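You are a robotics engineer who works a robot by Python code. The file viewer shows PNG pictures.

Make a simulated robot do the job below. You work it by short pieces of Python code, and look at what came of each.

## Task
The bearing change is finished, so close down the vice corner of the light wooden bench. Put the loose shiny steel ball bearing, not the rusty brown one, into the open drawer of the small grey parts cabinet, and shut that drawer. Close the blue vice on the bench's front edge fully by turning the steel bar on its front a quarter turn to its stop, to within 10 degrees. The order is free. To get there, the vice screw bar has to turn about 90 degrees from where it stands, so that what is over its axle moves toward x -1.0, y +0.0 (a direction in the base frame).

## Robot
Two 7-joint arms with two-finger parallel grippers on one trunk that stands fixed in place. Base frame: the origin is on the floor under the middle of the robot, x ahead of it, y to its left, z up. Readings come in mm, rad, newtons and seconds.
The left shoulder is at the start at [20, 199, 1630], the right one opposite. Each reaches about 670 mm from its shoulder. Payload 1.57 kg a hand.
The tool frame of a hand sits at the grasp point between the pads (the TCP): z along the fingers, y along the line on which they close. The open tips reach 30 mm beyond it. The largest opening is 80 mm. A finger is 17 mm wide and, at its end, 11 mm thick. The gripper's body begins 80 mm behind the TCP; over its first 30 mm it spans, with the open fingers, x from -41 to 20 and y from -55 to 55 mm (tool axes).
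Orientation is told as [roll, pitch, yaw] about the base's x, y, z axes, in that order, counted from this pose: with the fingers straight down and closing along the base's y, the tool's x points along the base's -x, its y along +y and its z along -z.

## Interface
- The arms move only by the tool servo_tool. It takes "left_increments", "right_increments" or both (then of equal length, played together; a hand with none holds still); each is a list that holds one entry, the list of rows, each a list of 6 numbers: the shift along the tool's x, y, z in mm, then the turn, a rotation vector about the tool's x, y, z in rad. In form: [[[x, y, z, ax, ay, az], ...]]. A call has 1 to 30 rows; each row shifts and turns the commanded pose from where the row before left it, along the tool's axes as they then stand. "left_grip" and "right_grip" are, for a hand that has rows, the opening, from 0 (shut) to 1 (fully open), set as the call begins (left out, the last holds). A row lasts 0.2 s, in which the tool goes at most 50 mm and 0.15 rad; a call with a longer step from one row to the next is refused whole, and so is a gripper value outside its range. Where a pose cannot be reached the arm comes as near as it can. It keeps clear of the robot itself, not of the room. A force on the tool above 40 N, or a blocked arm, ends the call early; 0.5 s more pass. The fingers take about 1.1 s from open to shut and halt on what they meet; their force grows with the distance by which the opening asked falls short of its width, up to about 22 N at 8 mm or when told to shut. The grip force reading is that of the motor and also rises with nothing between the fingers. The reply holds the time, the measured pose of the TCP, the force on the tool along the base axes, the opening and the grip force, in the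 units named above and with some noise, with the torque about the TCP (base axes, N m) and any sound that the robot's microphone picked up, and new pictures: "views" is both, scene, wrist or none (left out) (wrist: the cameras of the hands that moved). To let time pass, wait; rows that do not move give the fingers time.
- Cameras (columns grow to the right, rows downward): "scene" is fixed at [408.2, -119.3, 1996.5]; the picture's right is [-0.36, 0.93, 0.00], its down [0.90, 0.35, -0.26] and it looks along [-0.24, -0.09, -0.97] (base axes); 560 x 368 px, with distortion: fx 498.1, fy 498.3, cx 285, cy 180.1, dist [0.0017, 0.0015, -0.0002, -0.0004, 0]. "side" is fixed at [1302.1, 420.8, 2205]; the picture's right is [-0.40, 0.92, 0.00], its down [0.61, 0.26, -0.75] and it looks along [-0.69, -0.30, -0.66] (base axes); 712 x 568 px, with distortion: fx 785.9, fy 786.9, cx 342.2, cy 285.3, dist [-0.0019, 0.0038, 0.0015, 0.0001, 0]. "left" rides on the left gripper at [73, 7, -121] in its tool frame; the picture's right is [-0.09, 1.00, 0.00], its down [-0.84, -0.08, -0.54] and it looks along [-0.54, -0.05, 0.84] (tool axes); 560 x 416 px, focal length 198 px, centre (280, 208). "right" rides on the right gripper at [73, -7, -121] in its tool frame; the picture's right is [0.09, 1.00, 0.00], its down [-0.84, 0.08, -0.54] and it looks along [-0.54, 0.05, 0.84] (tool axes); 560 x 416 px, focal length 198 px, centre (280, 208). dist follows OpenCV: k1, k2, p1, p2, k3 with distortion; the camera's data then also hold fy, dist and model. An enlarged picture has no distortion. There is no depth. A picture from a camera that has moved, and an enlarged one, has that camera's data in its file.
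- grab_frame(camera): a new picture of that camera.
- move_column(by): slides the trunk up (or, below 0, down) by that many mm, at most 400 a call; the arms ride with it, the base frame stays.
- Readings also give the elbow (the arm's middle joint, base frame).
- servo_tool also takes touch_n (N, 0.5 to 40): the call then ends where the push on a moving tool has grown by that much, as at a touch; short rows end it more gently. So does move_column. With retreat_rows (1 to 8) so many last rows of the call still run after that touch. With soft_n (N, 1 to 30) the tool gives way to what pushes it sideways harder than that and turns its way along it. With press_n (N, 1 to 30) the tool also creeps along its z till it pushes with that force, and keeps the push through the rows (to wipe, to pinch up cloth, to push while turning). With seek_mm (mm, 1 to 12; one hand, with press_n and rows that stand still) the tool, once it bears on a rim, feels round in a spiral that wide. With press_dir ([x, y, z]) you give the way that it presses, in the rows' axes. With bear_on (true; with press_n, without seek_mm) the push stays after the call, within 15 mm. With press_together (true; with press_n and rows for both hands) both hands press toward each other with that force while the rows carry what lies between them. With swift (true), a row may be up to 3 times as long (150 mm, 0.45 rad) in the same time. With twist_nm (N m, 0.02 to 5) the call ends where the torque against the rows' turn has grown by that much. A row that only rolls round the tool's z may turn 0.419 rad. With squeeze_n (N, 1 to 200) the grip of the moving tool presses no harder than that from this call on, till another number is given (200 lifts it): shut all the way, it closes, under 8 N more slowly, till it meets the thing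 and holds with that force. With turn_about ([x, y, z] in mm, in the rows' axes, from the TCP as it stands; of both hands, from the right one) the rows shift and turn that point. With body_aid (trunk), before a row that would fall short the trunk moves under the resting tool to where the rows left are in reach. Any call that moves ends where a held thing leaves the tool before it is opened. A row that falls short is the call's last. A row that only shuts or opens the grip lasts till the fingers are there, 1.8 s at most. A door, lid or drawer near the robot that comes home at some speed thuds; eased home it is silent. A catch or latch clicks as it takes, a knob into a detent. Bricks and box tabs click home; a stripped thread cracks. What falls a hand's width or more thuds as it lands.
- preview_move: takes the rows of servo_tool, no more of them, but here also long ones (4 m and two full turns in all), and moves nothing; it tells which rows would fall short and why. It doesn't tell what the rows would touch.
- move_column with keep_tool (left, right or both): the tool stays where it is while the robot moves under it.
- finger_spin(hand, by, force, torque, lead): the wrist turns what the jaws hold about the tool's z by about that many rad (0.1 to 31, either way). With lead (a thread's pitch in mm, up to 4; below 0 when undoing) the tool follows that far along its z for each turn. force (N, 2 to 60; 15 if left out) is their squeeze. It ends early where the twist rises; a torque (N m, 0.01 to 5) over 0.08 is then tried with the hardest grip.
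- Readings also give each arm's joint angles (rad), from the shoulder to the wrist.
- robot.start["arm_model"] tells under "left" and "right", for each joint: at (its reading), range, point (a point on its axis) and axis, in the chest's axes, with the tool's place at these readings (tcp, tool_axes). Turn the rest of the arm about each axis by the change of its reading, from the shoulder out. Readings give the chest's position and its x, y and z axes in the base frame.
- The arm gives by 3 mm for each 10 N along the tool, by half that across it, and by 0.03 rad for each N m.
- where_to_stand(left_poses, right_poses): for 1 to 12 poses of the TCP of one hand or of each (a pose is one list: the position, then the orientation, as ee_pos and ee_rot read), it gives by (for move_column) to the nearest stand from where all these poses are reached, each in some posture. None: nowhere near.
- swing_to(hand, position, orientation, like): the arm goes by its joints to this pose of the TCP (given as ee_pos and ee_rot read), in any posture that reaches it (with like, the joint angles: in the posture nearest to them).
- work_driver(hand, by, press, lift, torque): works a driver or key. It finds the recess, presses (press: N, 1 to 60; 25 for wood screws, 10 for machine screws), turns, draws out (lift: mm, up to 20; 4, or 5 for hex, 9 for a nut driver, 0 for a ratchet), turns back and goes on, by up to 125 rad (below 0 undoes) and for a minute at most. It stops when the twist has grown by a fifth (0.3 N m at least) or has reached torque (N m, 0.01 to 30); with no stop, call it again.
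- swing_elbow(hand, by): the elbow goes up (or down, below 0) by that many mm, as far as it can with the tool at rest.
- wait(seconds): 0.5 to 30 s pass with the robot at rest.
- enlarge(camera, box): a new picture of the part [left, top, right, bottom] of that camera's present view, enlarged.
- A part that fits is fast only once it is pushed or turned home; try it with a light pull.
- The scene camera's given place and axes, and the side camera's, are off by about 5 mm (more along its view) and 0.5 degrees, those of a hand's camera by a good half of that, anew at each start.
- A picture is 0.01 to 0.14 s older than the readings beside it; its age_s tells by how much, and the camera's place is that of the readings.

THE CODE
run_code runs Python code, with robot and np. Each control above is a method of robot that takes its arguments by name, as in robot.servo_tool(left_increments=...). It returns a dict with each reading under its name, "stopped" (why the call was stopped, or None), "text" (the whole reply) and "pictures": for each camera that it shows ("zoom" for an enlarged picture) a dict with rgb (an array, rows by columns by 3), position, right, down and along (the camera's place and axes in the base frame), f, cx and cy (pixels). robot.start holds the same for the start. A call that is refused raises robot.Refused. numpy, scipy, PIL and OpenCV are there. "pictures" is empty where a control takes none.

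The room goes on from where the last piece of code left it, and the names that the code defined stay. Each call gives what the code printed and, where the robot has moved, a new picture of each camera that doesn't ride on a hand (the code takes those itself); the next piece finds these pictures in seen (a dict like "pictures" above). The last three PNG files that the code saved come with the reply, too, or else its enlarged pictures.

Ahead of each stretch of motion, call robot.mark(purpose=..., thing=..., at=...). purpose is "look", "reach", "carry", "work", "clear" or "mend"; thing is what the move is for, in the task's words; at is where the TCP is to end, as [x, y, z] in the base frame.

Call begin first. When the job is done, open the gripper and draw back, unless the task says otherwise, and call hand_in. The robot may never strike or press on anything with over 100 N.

Request:
begin()

```text
The code runs in /workdir/runs/start0.
t: 0.0
left_ee_pos: [242.0, -4.4, 1342.9]
left_ee_rot: [0.0, -0.001, 0.0]
left_contact_force: [-0.5, 0.0, -0.3]
left_moment: [-0.03, -0.02, 0.0]
left_grip_width: 80.2
left_gripper_force: 0.1
left_joint angles: [0.826, 0.105, -1.175, 1.901, 0.894, -2.011, 1.485]
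left_elbow: [204.5, 201.5, 1472.5]
right_ee_pos: [228.5, -356.7, 1289.9]
right_ee_rot: [-0.002, 0.0, 0.002]
right_contact_force: [0.5, -0.6, 0.7]
right_moment: [0.02, 0.0, 0.02]
right_grip_width: 79.9
right_gripper_force: 0.0
right_joint angles: [-0.272, 1.021, 0.103, 2.005, 1.005, -1.616, 0.314]
right_elbow: [10.1, -401.7, 1502.6]
trunk travel left (down, up): [-1005.0, 235.0]
chest position: [0.4, -0.4, 1628.8]
chest axes: [[1.0, 0.0, 0.0], [0.0, 1.0, 0.0], [0.0, 0.0, 1.0]]
at 0 s; pictures: scene, side
```

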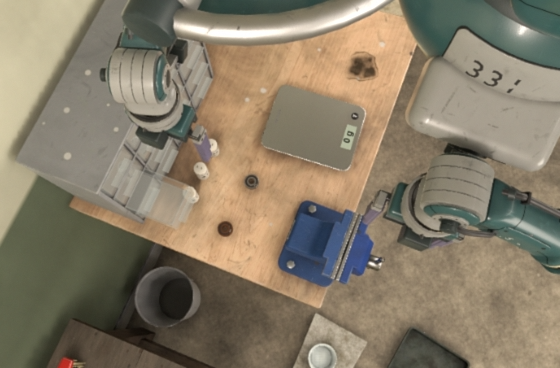

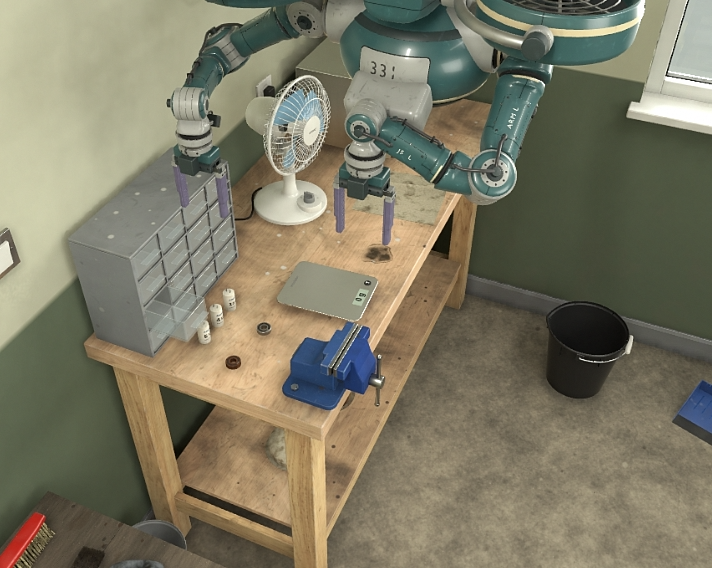

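```python
import json
from PIL import Image
s=robot.start
print(s.keys())
for k,v in s['pictures'].items():
    print(k,{a:b for a,b in v.items() if a!='rgb'})
print(s['arm_model'])
def save(p,name,scale=1):
    im=Image.fromarray(p['rgb'])
    if scale!=1: im=im.resize((int(im.width*scale),int(im.height*scale)),Image.LANCZOS)
    im.save(name)
def zoom(cam,box,name):
    r=robot.enlarge(camera=cam,box=box)
    p=r['pictures']['zoom']; save(p,name); print(name,p['rgb'].shape,{a:b for a,b in p.items() if a!='rgb'})
    return p
z1=zoom('scene',[100,110,280,250],'z1.png')
z2=zoom('side',[120,250,300,390],'z2.png')
z3=zoom('side',[270,300,410,420],'z3.png')
```

```text
dict_keys(['stopped', 'text', 't', 'left_ee_pos', 'left_ee_rot', 'left_contact_force', 'left_moment', 'left_grip_width', 'left_gripper_force', 'left_joint angles', 'left_elbow', 'right_ee_pos', 'right_ee_rot', 'right_contact_force', 'right_moment', 'right_grip_width', 'right_gripper_force', 'right_joint angles', 'right_elbow', 'trunk travel left (down, up)', 'chest position', 'chest axes', 'pictures', 'arm_model'])
scene {'position': array([ 408.2, -119.3, 1996.5]), 'right': array([-0.3573,  0.934 ,  0.    ]), 'down': array([ 0.9026,  0.3454, -0.2569]), 'along': array([-0.2399, -0.0918, -0.9664]), 'f': 498.1, 'cx': 285.0, 'cy': 180.1, 'fy': 498.3, 'dist': array([ 0.0017,  0.0015, -0.0002, -0.0004,  0.    ]), 'model': 'radial', 'age_s': 0.021}
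right {'position': array([ 157.2, -364.9, 1411.5]), 'right': array([-0.0947,  0.9955, -0.0029]), 'down': array([0.8363, 0.0812, 0.5422]), 'along': array([ 0.54  ,  0.0489, -0.8403]), 'f': 198.3, 'cx': 280.0, 'cy': 208.0, 'age_s': 0.035}
left {'position': array([1.6870e+02, 1.0000e+00, 1.4641e+03]), 'right': array([9.170e-02, 9.958e-01, 5.000e-04]), 'down': array([ 0.8367, -0.0773,  0.5421]), 'along': array([ 0.5399, -0.0494, -0.8403]), 'f': 198.3, 'cx': 280.0, 'cy': 208.0, 'age_s': 0.048}
side {'position': array([1302.1,  420.8, 2205. ]), 'right': array([-0.4003,  0.9164,  0.    ]), 'down': array([ 0.6052,  0.2644, -0.7509]), 'along': array([-0.6881, -0.3006, -0.6604]), 'f': 785.9, 'cx': 342.2, 'cy': 285.3, 'fy': 786.9, 'dist': array([-0.0019,  0.0038,  0.0015,  0.0001,  0.    ]), 'model': 'radial', 'age_s': 0.013}
{'left': {'at': [0.82537, 0.10402, -1.17496, 1.90154, 0.89378, -2.0101, 1.48545], 'range': [[-1.15192, 2.96706], [-0.40143, 2.56563], [-2.56563, 2.56563], [0.03491, 2.51327], [-2.86234, 2.86234], [-2.00713, 2.00713], [-3.00197, 3.00197]], 'point': [[20.0, 137.8, 0.0], [20.0, 198.9, 0.0], [72.4, 206.4, -48.4], [203.5, 199.7, -155.6], [229.9, 130.8, -140.4], [241.4, -4.6, -76.5], [241.4, -4.6, -131.5]], 'axis': [[0.0, -1.0, 0.0], [0.6782, 0.0, 0.7348], [-0.7309, -0.1039, 0.6746], [-0.5964, -0.3836, -0.7052], [-0.0767, 0.9017, -0.4256], [-0.9964, -0.0846, 0.0003], [0.0003, 0.0003, 1.0]], 'slides': [False, False, False, False, False, False, False], 'tcp': [241.3, -4.6, -286.5], 'tool_axes': [[-1.0, 0.0006, 0.0003], [0.0006, 1.0, -0.0003], [-0.0003, -0.0003, -1.0]]}, 'right': {'at': [-0.27262, 1.02102, 0.10228, 2.00591, 1.00566, -1.6167, 0.31468], 'range': [[-1.15192, 2.96706], [-0.40143, 2.56563], [-2.56563, 2.56563], [0.03491, 2.51327], [-2.86234, 2.86234], [-2.00713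, 2.00713], [-3.00197, 3.00197]], 'point': [[20.0, -137.8, 0.0], [20.0, -198.9, 0.0], [9.9, -260.1, -36.1], [12.1, -404.3, -125.2], [86.6, -403.2, -136.0], [229.2, -356.5, -129.2], [229.2, -356.5, -184.2]], 'axis': [[0.0, -1.0, 0.0], [-0.9631, 0.0, 0.2693], [-0.1407, -0.8527, -0.5032], [0.13, -0.5197, 0.8444], [0.9493, 0.311, 0.0452], [0.3113, -0.9503, 0.0013], [-0.0002, -0.0014, -1.0]], 'slides': [False, False, False, False, False, False, False], 'tcp': [229.1, -356.8, -339.2], 'tool_axes': [[-1.0, -0.0018, 0.0003], [-0.0018, 1.0, -0.0014], [-0.0002, -0.0014, -1.0]]}}
z1.png (369, 560, 3) {'position': array([ 408.2, -119.3, 1996.5]), 'right': array([-0.3573,  0.934 ,  0.    ]), 'down': array([ 0.9026,  0.3454, -0.2569]), 'along': array([-0.2399, -0.0918, -0.9664]), 'f': 1313.7, 'cx': 530.2, 'cy': 184.7, 'age_s': 0.021}
z2.png (571, 712, 3) {'position': array([1302.1,  420.8, 2205. ]), 'right': array([-0.4003,  0.9164,  0.    ]), 'down': array([ 0.6052,  0.2644, -0.7509]), 'along': array([-0.6881, -0.3006, -0.6604]), 'f': 3107.3, 'cx': 878.8, 'cy': 148.6, 'age_s': 0.013}
z3.png (571, 712, 3) {'position': array([1302.1,  420.8, 2205. ]), 'right': array([-0.4003,  0.9164,  0.    ]), 'down': array([ 0.6052,  0.2644, -0.7509]), 'along': array([-0.6881, -0.3006, -0.6604]), 'f': 3746.7, 'cx': 366.5, 'cy': -70.2, 'age_s': 0.013}
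at 0 s; pictures: z1.png, z2.png, z3.png
```

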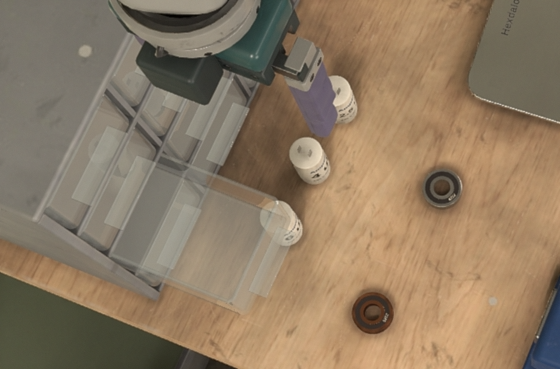

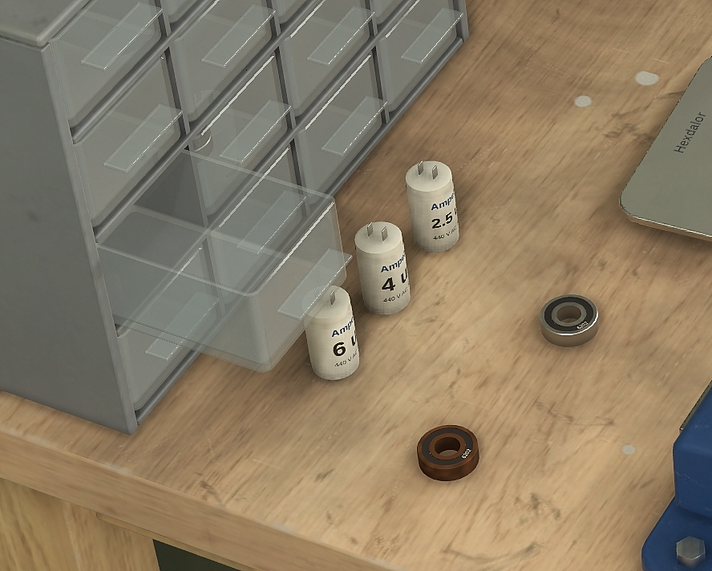

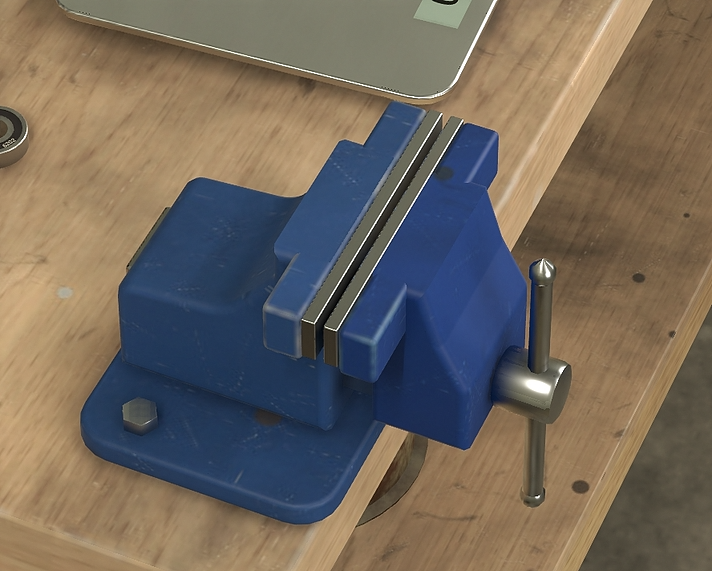

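```python
z4=zoom('scene',[270,185,410,305],'z4.png')
pl=robot.grab_frame(camera='left')['pictures']['left']; save(pl,'l.png',2)
pr=robot.grab_frame(camera='right')['pictures']['right']; save(pr,'r.png',2)
```

```text
z4.png (369, 560, 3) {'position': array([ 408.2, -119.3, 1996.5]), 'right': array([-0.3573,  0.934 ,  0.    ]), 'down': array([ 0.9026,  0.3454, -0.2569]), 'along': array([-0.2399, -0.0918, -0.9664]), 'f': 1532.6, 'cx': 110.6, 'cy': -15.1, 'age_s': 0.021}
at 0 s; pictures: z4.png, l.png, r.png
```

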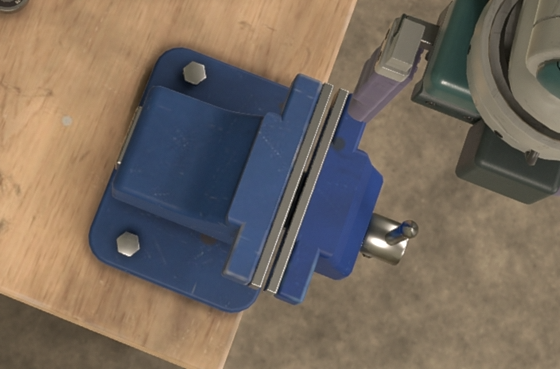

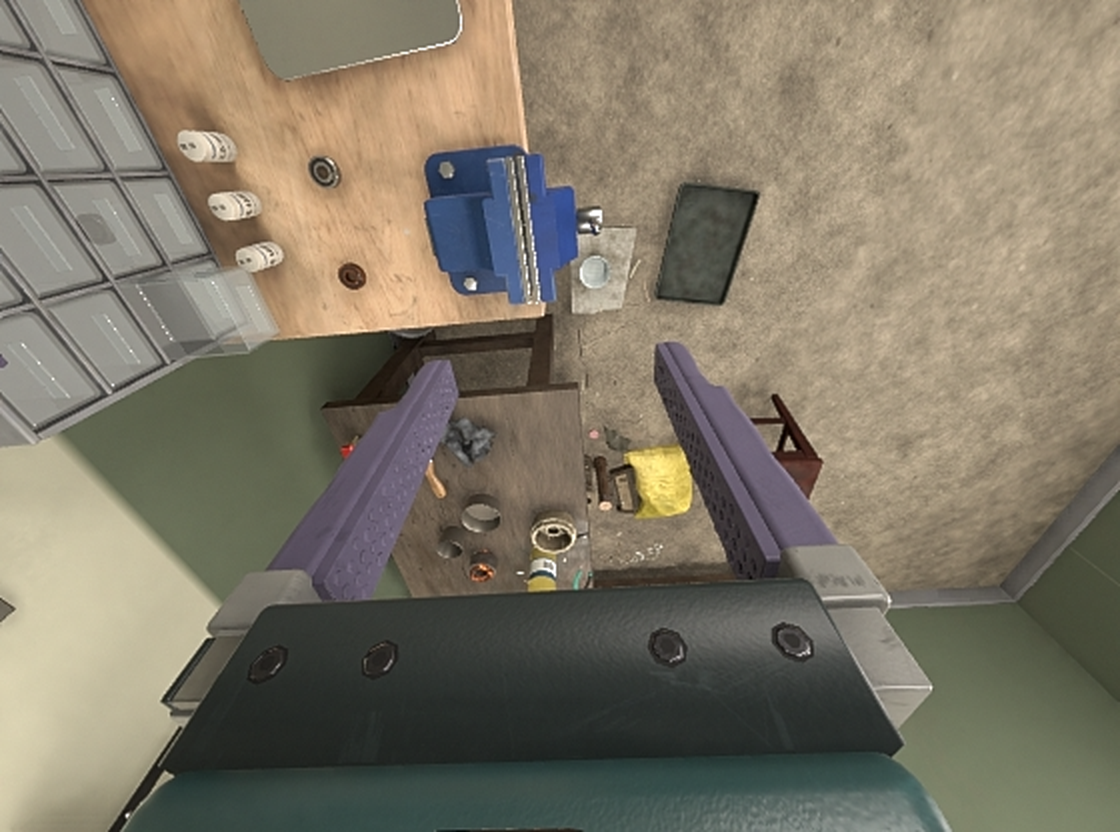

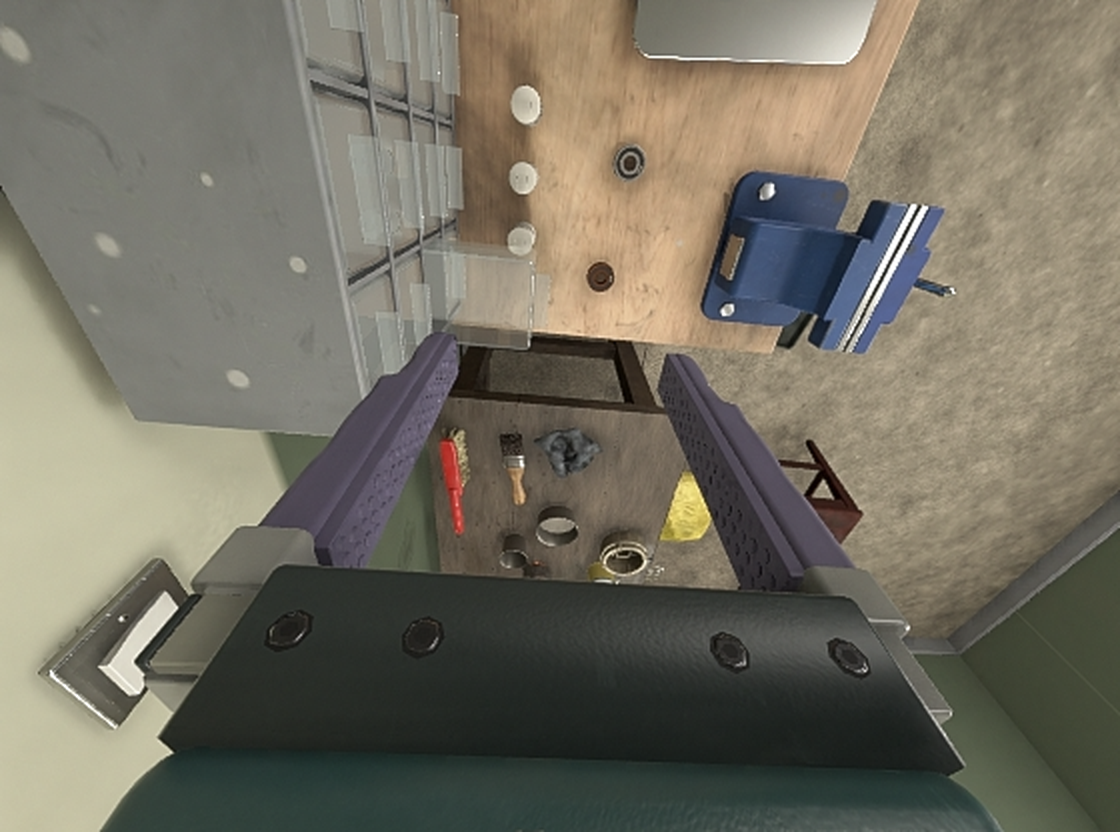

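```python
def ray(p,u,v):
    d=np.array(p['along'])+np.array(p['right'])*(u-p['cx'])/p['f']+np.array(p['down'])*(v-p['cy'])/p.get('fy',p['f'])
    return np.array(p['position'],float),d/np.linalg.norm(d)
def tri(*obs):
    A=np.zeros((3,3));b=np.zeros(3);R=[]
    for p,u,v in obs:
        o,d=ray(p,u,v);M=np.eye(3)-np.outer(d,d);A+=M;b+=M@o;R.append((o,M))
    x=np.linalg.solve(A,b)
    return x.round(1),[round(float(np.linalg.norm(M@(x-o))),1) for o,M in R]
def proj(p,X):
    d=np.array(X,float)-p['position'];z=d@p['along']
    return np.array([p['cx']+p['f']*(d@p['right'])/z,p['cy']+p.get('fy',p['f'])*(d@p['down'])/z])
def onz(p,u,v,z):
    o,d=ray(p,u,v);return (o+d*(z-o[2])/d[2]).round(1)
print('bearing',tri((z1,443,187),(z2,569.5,313)), tri((pl,324/2,171/2),(pr,629/2,161/2)),tri((z1,443,187),(z2,569.5,313),(pl,324/2,171/2),(pr,629/2,161/2)))
print('rusty',tri((z1,372,313),(z2,448,445)), tri((pl,351/2,276/2),(pr,600/2,277/2)))
print('bartop',tri((z4,410,229),(z3,542,268)), tri((z4,410,229),(z3,542,268),(pr,950/2,291/2)))
print('bolt',tri((z4,128,243),(z3,140,410)), tri((pl,470/2,284/2),(pr,727/2,310/2)))
zl=zoom('left',[200,55,320,165],'zl.png')
zr=zoom('right',[340,75,490,190],'zr.png')
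zd=zoom('right',[170,60,330,190],'zd.png')
```

```text
bearing (array([ 162.9, -285.9,  906.9]), [7.0, 7.0]) (array([ 152.1, -290.2,  888.1]), [1.1, 1.1]) (array([ 154.2, -289.8,  893.1]), [10.0, 6.6, 2.1, 3.3])
rusty (array([ 285.1, -300.2,  906. ]), [7.5, 7.5]) (array([ 277.8, -303.7,  889.1]), [0.3, 0.3])
bartop (array([ 240.9,   30.9, 1012.8]), [9.3, 9.3]) (array([ 235.5,   31.4, 1007.8]), [12.3, 7.1, 5.8])
bolt (array([ 305.1, -136.7,  912.6]), [8.6, 8.6]) (array([ 299.9, -135.7,  905. ]), [0.6, 0.6])
zl.png (416, 560, 3) {'position': array([1.6870e+02, 1.0000e+00, 1.4641e+03]), 'right': array([9.170e-02, 9.958e-01, 5.000e-04]), 'down': array([ 0.8367, -0.0773,  0.5421]), 'along': array([ 0.5399, -0.0494, -0.8403]), 'f': 750.0, 'cx': 355.6, 'cy': 578.6, 'age_s': 0.048}
zr.png (416, 560, 3) {'position': array([ 157.2, -364.9, 1411.5]), 'right': array([-0.0947,  0.9955, -0.0029]), 'down': array([0.8363, 0.0812, 0.5422]), 'along': array([ 0.54  ,  0.0489, -0.8403]), 'f': 717.4, 'cx': -208.3, 'cy': 481.1, 'age_s': 0.035}
zd.png (416, 560, 3) {'position': array([ 157.2, -364.9, 1411.5]), 'right': array([-0.0947,  0.9955, -0.0029]), 'down': array([0.8363, 0.0812, 0.5422]), 'along': array([ 0.54  ,  0.0489, -0.8403]), 'f': 634.6, 'cx': 376.0, 'cy': 473.6, 'age_s': 0.035}
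at 0 s; pictures: zl.png, zr.png, zd.png
```

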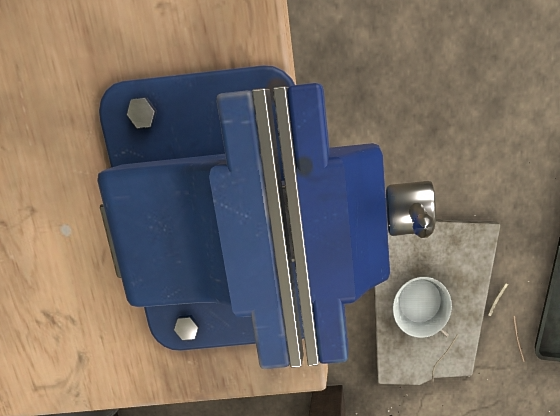

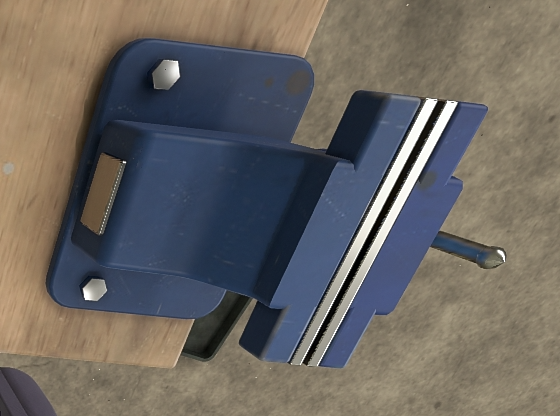

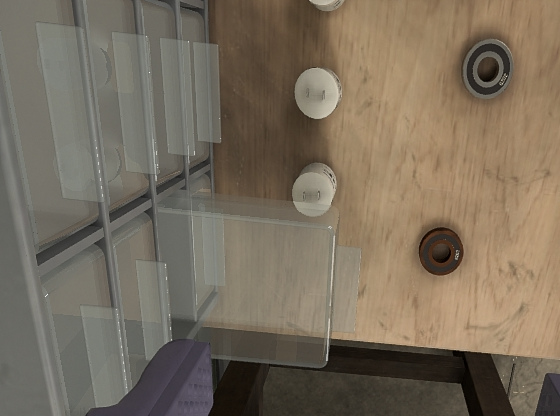

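```python
z5=zoom('side',[310,150,430,260],'z5.png')
z6=zoom('side',[150,130,270,230],'z6.png')
zl2=zoom('left',[55,55,205,195],'zl2.png')
```

```text
z5.png (571, 712, 3) {'position': array([1302.1,  420.8, 2205. ]), 'right': array([-0.4003,  0.9164,  0.    ]), 'down': array([ 0.6052,  0.2644, -0.7509]), 'along': array([-0.6881, -0.3006, -0.6604]), 'f': 4076.8, 'cx': 211.7, 'cy': 701.7, 'age_s': 0.013}
z6.png (571, 712, 3) {'position': array([1302.1,  420.8, 2205. ]), 'right': array([-0.4003,  0.9164,  0.    ]), 'down': array([ 0.6052,  0.2644, -0.7509]), 'along': array([-0.6881, -0.3006, -0.6604]), 'f': 4481.7, 'cx': 1110.2, 'cy': 885.7, 'age_s': 0.013}
zl2.png (416, 560, 3) {'position': array([1.6870e+02, 1.0000e+00, 1.4641e+03]), 'right': array([9.170e-02, 9.958e-01, 5.000e-04]), 'down': array([ 0.8367, -0.0773,  0.5421]), 'along': array([ 0.5399, -0.0494, -0.8403]), 'f': 589.3, 'cx': 725.7, 'cy': 454.6, 'age_s': 0.048}
at 0 s; pictures: z5.png, z6.png, zl2.png
```

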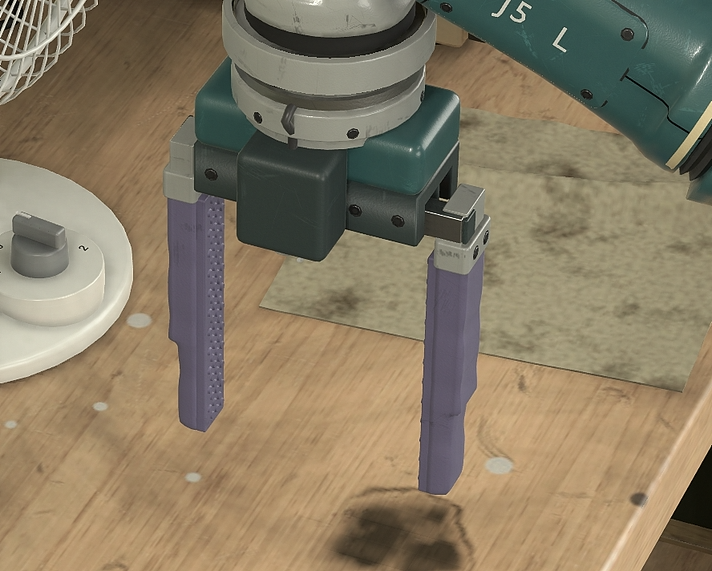

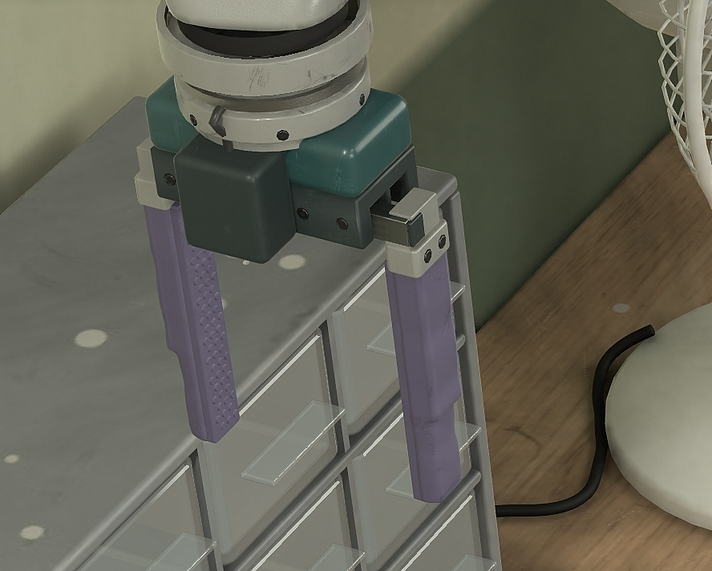

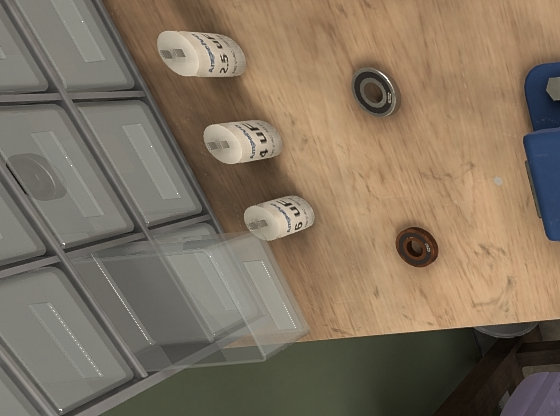

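```python
from scipy.optimize import least_squares
from scipy.spatial.transform import Rotation as Rot
camof={'z1':'scene','z4':'scene','z2':'side','z3':'side','z5':'side','z6':'side','zl':'left','zl2':'left','zr':'right','zd':'right'}
P={k:globals()[k] for k in camof}
pts={
'bearing':dict(z1=(443,187),z2=(569.5,312.5),zl2=(374,91),zd=(487,68)),
'rusty':dict(z1=(372,313),z2=(448,445),zl2=(416,247),zd=(441,252)),
'spot':dict(z1=(492,301),z2=(628,450),z3=(64,293),z4=(67,121),zl=(65,230),zr=(8,169),zl2=(498,181)),
'boltn':dict(z4=(128,243),z3=(140,410),zl=(186,329),zr=(94,290)),
'boltf':dict(z4=(194,72),zl=(140,112),zr=(166,74)),
'bartop':dict(z4=(410,229),z3=(542,271),zr=(494,258),zl=(424,228)),
'c4':dict(z1=(306,152),z2=(378,236),zl2=(222,144),zd=(317,93)),
'c6':dict(z1=(277,216),zl2=(260,222),zd=(312,195)),
'jf+':dict(z4=(256,285),z3=(308,321),zl=(296,366),zr=(298,365)),
'jm+':dict(z4=(273,291),z3=(331,329),zl=(314,364),zr=(313,366)),
'jf-':dict(z4=(329,85),z3=(435,112),zl=(260,89),zr=(431,99)),
'jm-':dict(z4=(344,91),z3=(456,118),zl=(280,87),zr=(451,101)),
}
known=[('z5',(205,431),(250.5,-44.4,1312.9)),('z5',(419,491),(250.5,35.7,1312.9)),('z6',(215,443),(237,-396.7,1259.9)),('z6',(413,499),(237,-316.7,1259.9))]
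for k,uv,X in known: print(k,uv,proj(P[k],X))
cams=['scene','side','left','right']
def corr(p,c):
    R=Rot.from_rotvec(c[3:]).as_matrix();q=dict(p)
    q['position']=np.array(p['position'])+c[:3]
    for a in('right','down','along'):q[a]=R@np.array(p[a])
    return q
def BA(pts):
    names=list(pts)
    X0=np.array([tri(*[(P[k],*uv) for k,uv in pts[n].items()])[0] for n in names])
    def res(x):
        C={c:x[6*i:6*i+6] for i,c in enumerate(cams)};X=x[24:].reshape(-1,3);r=[]
        Q={k:corr(P[k],C[camof[k]]) for k in P}
        for n,Xi in zip(names,X):
            for k,uv in pts[n].items(): r+=list((proj(Q[k],Xi)-uv)/1.2)
        for k,uv,Xk in known: r+=list((proj(Q[k],Xk)-uv)/5)
        for c in cams:
            sp,sr=(4,0.007) if c in('scene','side') else (2,0.004)
            r+=list(C[c][:3]/sp)+list(C[c][3:]/sr)
        return np.array(r)
    o=least_squares(res,np.r_[np.zeros(24),X0.ravel()],x_scale='jac')
    C={c:o.x[6*i:6*i+6] for i,c in enumerate(cams)}
    print('cost',o.cost,len(o.fun))
    for c in cams: print(c,C[c][:3].round(1),np.degrees(C[c][3:]).round(2))
    sd=np.sqrt(np.diag(np.linalg.inv(o.jac.T@o.jac)))[24:].reshape(-1,3)
    for n,Xi,e in zip(names,o.x[24:].reshape(-1,3),sd):print(n,Xi.round(1),e.round(1))
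    return C,{k:corr(P[k],C[camof[k]]) for k in P}
C,Q=BA(pts)
```

```text
z5 (205, 431) [196.67414749 450.37295674]
z5 (419, 491) [405.9062813  506.57753664]
z6 (215, 443) [207.59230793 463.27760351]
z6 (413, 499) [401.96127605 516.88930749]
cost 23.27359367935502 130
scene [-0.6  2.7  9.5] [0.37 0.35 0.44]
side [-0.7 -1.  -1.6] [-0.02 -0.2   0.08]
left [ 1.3  0.6 -2.1] [ 0.    0.03 -0.02]
right [ 1.9  1.3 -5.1] [-0.05  0.01 -0.15]
bearing [ 154.3 -288.9  889.9] [1.8 1.6 2.6]
rusty [ 278.8 -302.1  889.9] [1.7 1.6 2.5]
spot [ 231.3 -210.8  879.2] [1.7 1.5 2.4]
boltn [ 301.  -135.   901.9] [1.6 1.4 2.3]
boltf [ 166.5 -135.1  902.2] [1.8 1.4 2.6]
bartop [ 235.1   34.2 1002.5] [1.6 1.2 2. ]
c4 [ 178.5 -402.   932.3] [1.8 1.7 2.5]
c6 [ 238.6 -402.   933.7] [1.7 1.9 3. ]
jf+ [ 305.4  -46.8 1005.3] [1.5 1.3 1.9]
jm+ [ 305.3  -36.  1004.4] [1.5 1.3 1.9]
jf- [ 163.3  -46.8 1003.8] [1.6 1.2 2. ]
jm- [ 163.3  -36.4 1003.9] [1.6 1.2 2. ]
at 0 s; pictures: none, as the robot has not moved
```

```python
def Z(cam,box,name):
    p=robot.enlarge(camera=cam,box=box)['pictures']['zoom']
    im=Image.fromarray(p['rgb']).resize((p['rgb'].shape[1]*2,p['rgb'].shape[0]*2),Image.LANCZOS); im.save(name)
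    q=corr(p,C[cam]) if cam in('scene','side') else dict(p)
    q['f']=p['f']*2;q['cx']=p['cx']*2+.5;q['cy']=p['cy']*2+.5;q['rgb']=np.array(im)
    return q
d1=Z('side',[135,275,220,350],'d1.png')
d2=Z('scene',[125,160,215,235],'d2.png')
d3=corr(Z('right',[200,105,290,185],'d3.png'),C['right'])
def ony(p,u,v,y):
    o,d=ray(p,u,v);return (o+d*(y-o[1])/d[1]).round(1)
def onx(p,u,v,x):
    o,d=ray(p,u,v);return (o+d*(x-o[0])/d[0]).round(1)
for uv in [(542,271),(540,370),(533,497)]: print(ony(Q['z3'],*uv,34.2),onx(Q['z3'],*uv,234.5))
print(onx(Q['z3'],561,392,234.5))
```

```text
[ 235.6   34.2 1002.6] [ 234.5   33.8 1001.5]
[232.6  34.2 935. ] [234.5  34.9 937.2]
[234.7  34.2 849. ] [234.5  34.1 848.7]
[234.5  45.4 927.1]
at 0 s; pictures: d1.png, d2.png, d3.png
```

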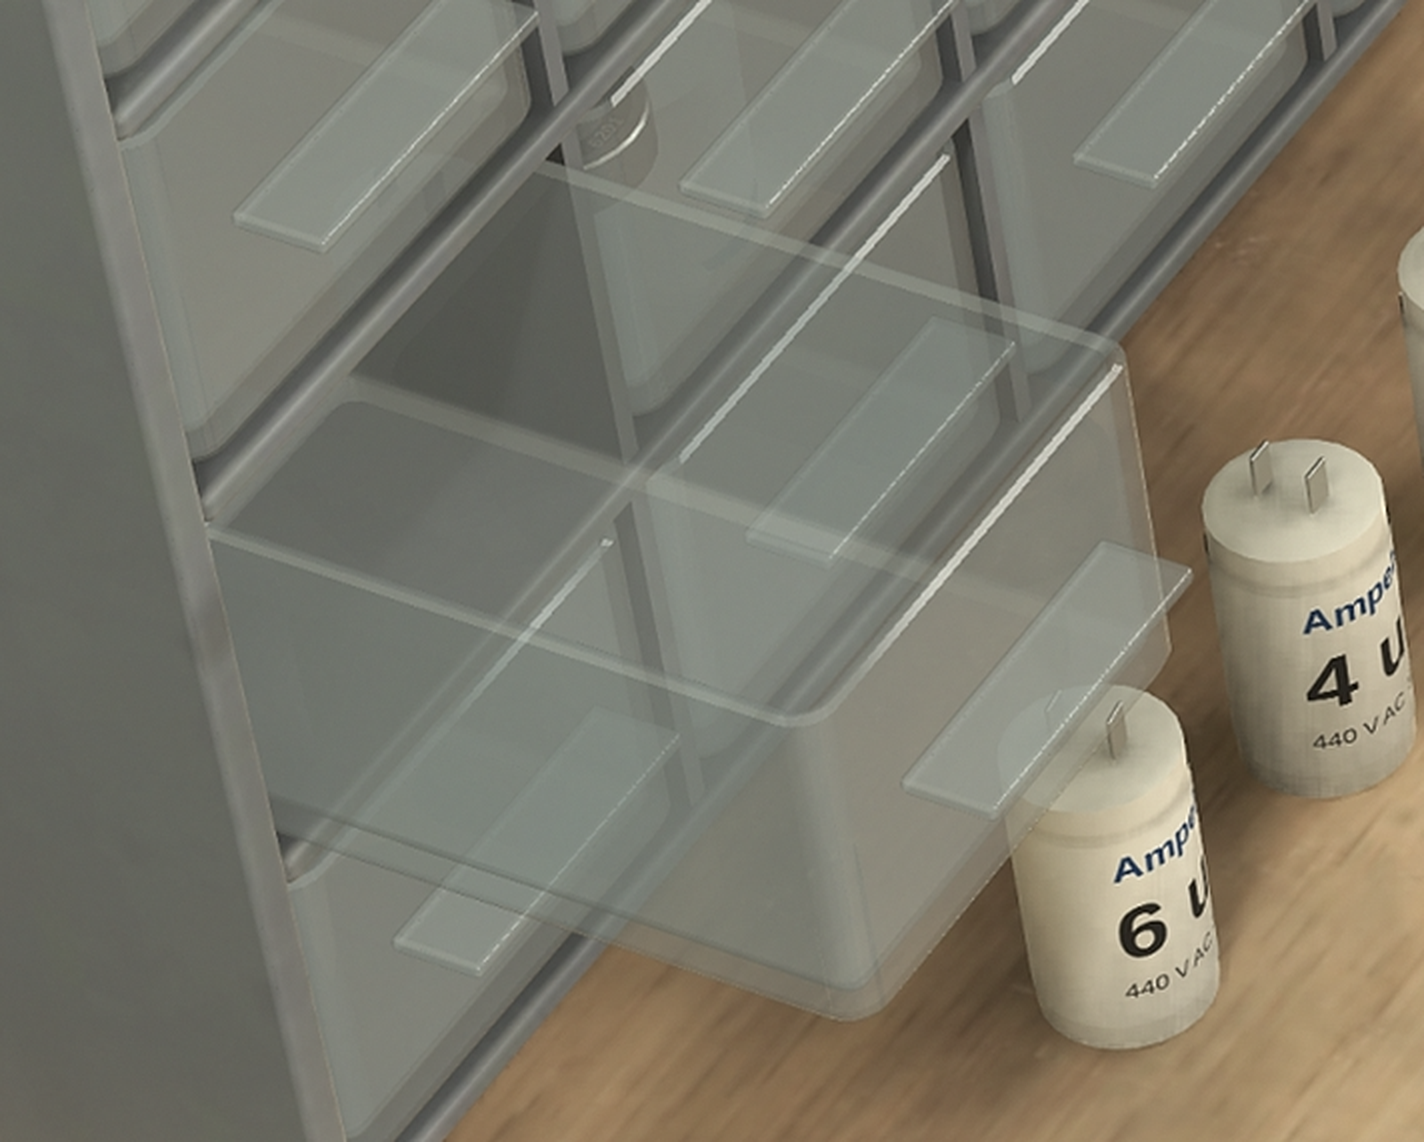

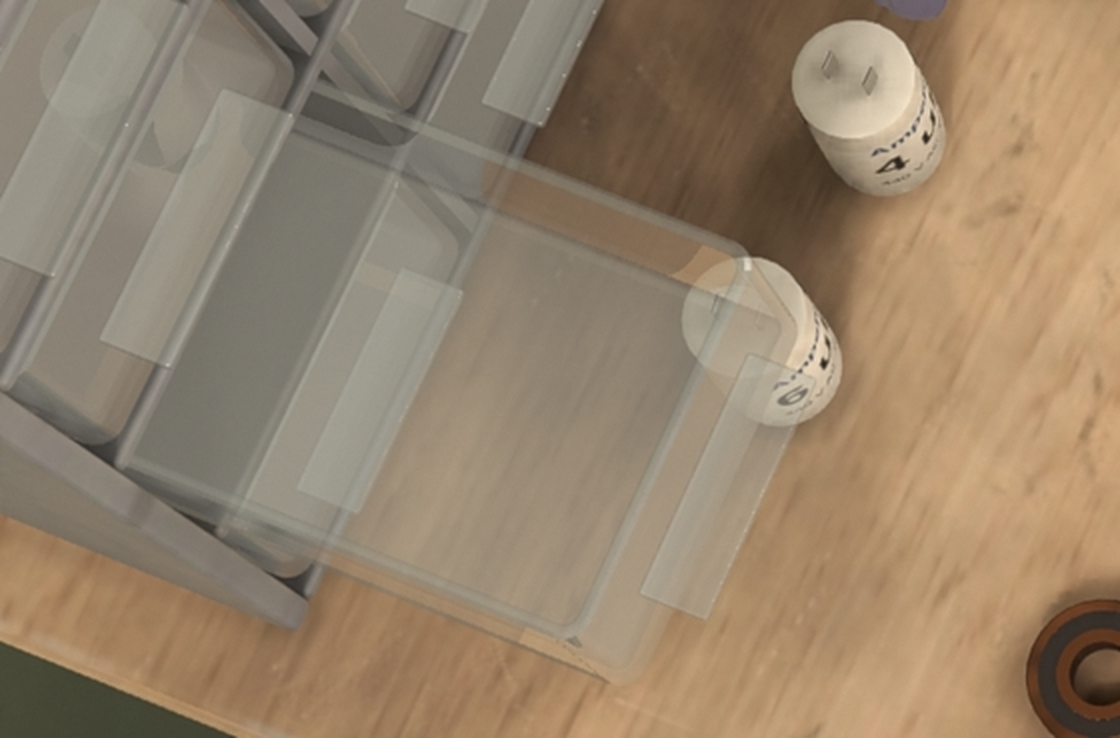

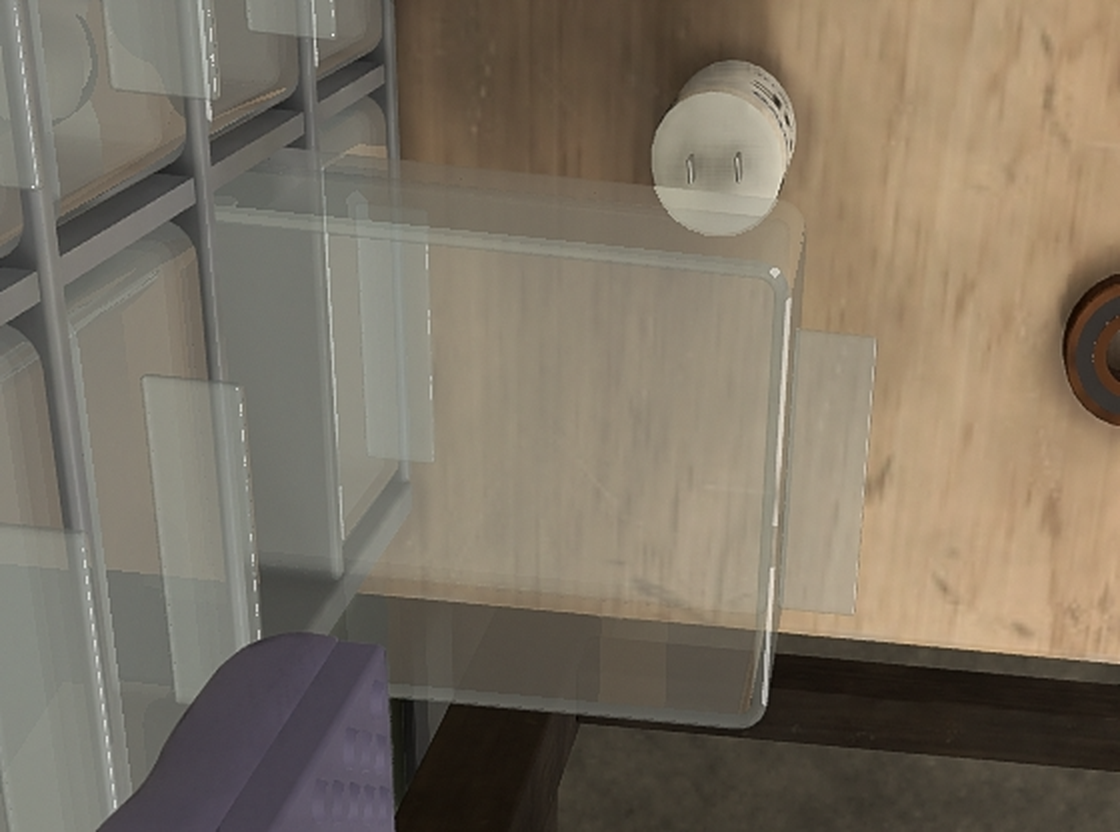

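```python
print('front top -x',tri((d1,1122,349),(d2,748,252),(d3,783,270)))
print('front top +x',tri((d1,808,722),(d2,578,640),(d3,760,722)))
print('front bot +x',tri((d1,862,1018),(d2,630,682)))
print('front bot -x',tri((d1,1168,655),(d2,795,325),(d3,798,208)))
print('tab out -x',tri((d1,1192,570),(d2,815,379),(d3,877,338)))
print('tab out +x',tri((d1,994,811),(d2,706,619),(d3,854,614)))
print('tab in +x',tri((d1,903,782),(d2,641,593)))
print('above tab out +x',tri((d1,323,245),(d2,166,367)))
print('above tab in +x',tri((d1,235,216),(d2,101,340),(d3,177,701)))
print('above tab out -x',tri((d1,538,12),(d2,293,115),(d3,243,384)))
print('below tab out +x',tri((d1,480,968),(d2,359,513),(d3,433,461)))
print('below tab in +x',tri((d1,394,940),(d2,298,487),(d3,368,455)))
print('cab corner bottom',tri((Q['z2'],132,433),(d2,296,630)))
sc=corr(s['pictures']['scene'],C['scene']); sd=corr(s['pictures']['side'],C['side'])
print('cab top front +x',tri((Q['z2'],44,44),(Q['z1'],37,220)))
print('cab top back +x',tri((sd,69,238),(sc,19,160)))
for uv in [(300,262),(378,280),(358,321),(278,302)]: print('scale',onz(sd,*uv,895))
print('fan base',onz(sd,290,205,890))
print('bench corner',onz(sd,323,432,879),onz(sc,321,307,879))
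print('c2.5',onz(Q['z2'],429,175,933))
```

```text
front top -x (array([ 240.2, -383.2, 1021.3]), [0.2, 0.3, 0.4])
front top +x (array([ 326.5, -382.4, 1022. ]), [0.3, 0.5, 0.3])
front bot +x (array([ 325.9, -383.7,  961.6]), [0.3, 0.3])
front bot -x (array([ 240.9, -383.6,  959.6]), [0.1, 0.2, 0.1])
tab out -x (array([ 256. , -365.4,  997.1]), [0.1, 0.1, 0.1])
tab out +x (array([ 311.1, -365.5,  997.5]), [0.4, 0.1, 0.3])
tab in +x (array([ 310.9, -380.5,  997.2]), [0.1, 0.1])
above tab out +x (array([ 310.9, -465.7, 1070.4]), [0.4, 0.4])
above tab in +x (array([ 310.7, -480.7, 1070.4]), [0.4, 0.4, 0.7])
above tab out -x (array([ 255.5, -465.5, 1069.9]), [0.2, 0.2, 0.2])
below tab out +x (array([ 310.4, -466.2,  924.1]), [0.4, 0.3, 0.6])
below tab in +x (array([ 310.3, -481.4,  924. ]), [0.3, 0.3, 0.6])
cab corner bottom (array([ 336.7, -481. ,  881.2]), [0.5, 0.5])
cab top front +x (array([ 335.6, -480.3, 1174.5]), [0.7, 0.7])
cab top back +x (array([ 333.3, -635.7, 1177.4]), [1.6, 1.6])
scale [ -91.5 -313.2  895. ]
scale [-106.5 -101.   895. ]
scale [ 50.9 -89.8 895. ]
scale [  67.8 -295.6  895. ]
fan base [-313.4 -453.2  890. ]
bench corner [373.1 -33.8 879. ] [361. -40. 879.]
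c2.5 [ 119.8 -401.   933. ]
at 0 s; pictures: none, as the robot has not moved
```

```python
R0=np.diag([-1.,1,-1])
def Rof(rpy): return Rot.from_euler('xyz',rpy).as_matrix()@R0
def rpyof(R): return Rot.from_matrix(R@R0.T).as_euler('xyz')
def Rxz(x,z):
    z=np.array(z,float);z/=np.linalg.norm(z);x=np.array(x,float);x-=z*(x@z);x/=np.linalg.norm(x)
    return np.c_[x,np.cross(z,x),z]
def Rr(t): t=np.radians(t);return Rxz([0,1,0],[0,-np.sin(t),-np.cos(t)])
def pose(p,R): return [float(a) for a in list(p)+list(rpyof(R))]
rp=[pose([154,-289,911],Rr(0)),pose([154,-289,1080],Rr(0)),pose([283,-412,1075],Rr(0)),pose([283,-412,995],Rr(0)),pose([283,-330,1015],Rr(35)),pose([283,-447,1015],Rr(35))]
print(robot.where_to_stand(right_poses=rp)['text'])
def Rl(a,x0=(0,0,1)): return Rot.from_rotvec([0,-np.radians(a),0]).as_matrix()@Rxz(x0,[0,-1,0])
def Pl(a,r=55,y=52): a=np.radians(a);return np.array([234.5-r*np.sin(a),y,926+r*np.cos(a)])
for x0 in [(0,0,1),(0,0,-1)]:
    lp=[pose(Pl(a),Rl(a,x0)) for a in (0,45,95)]
    print(x0,robot.where_to_stand(left_poses=lp)['text'])
b1=Z('side',[300,0,560,200],'b1.png')
b2=Z('scene',[330,0,560,200],'b2.png')
v1=Z('side',[335,335,405,415],'v1.png')
```

```text
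by: -200.0
code8:15: UserWarning: Gimbal lock detected. Setting third angle to zero since it is not possible to uniquely determine all angles.
  lp=[pose(Pl(a),Rl(a,x0)) for a in (0,45,95)]
(0, 0, 1) by: -400.0
(0, 0, -1) by: -400.0
at 0 s; pictures: scene, side, b1.png, b2.png, v1.png
```

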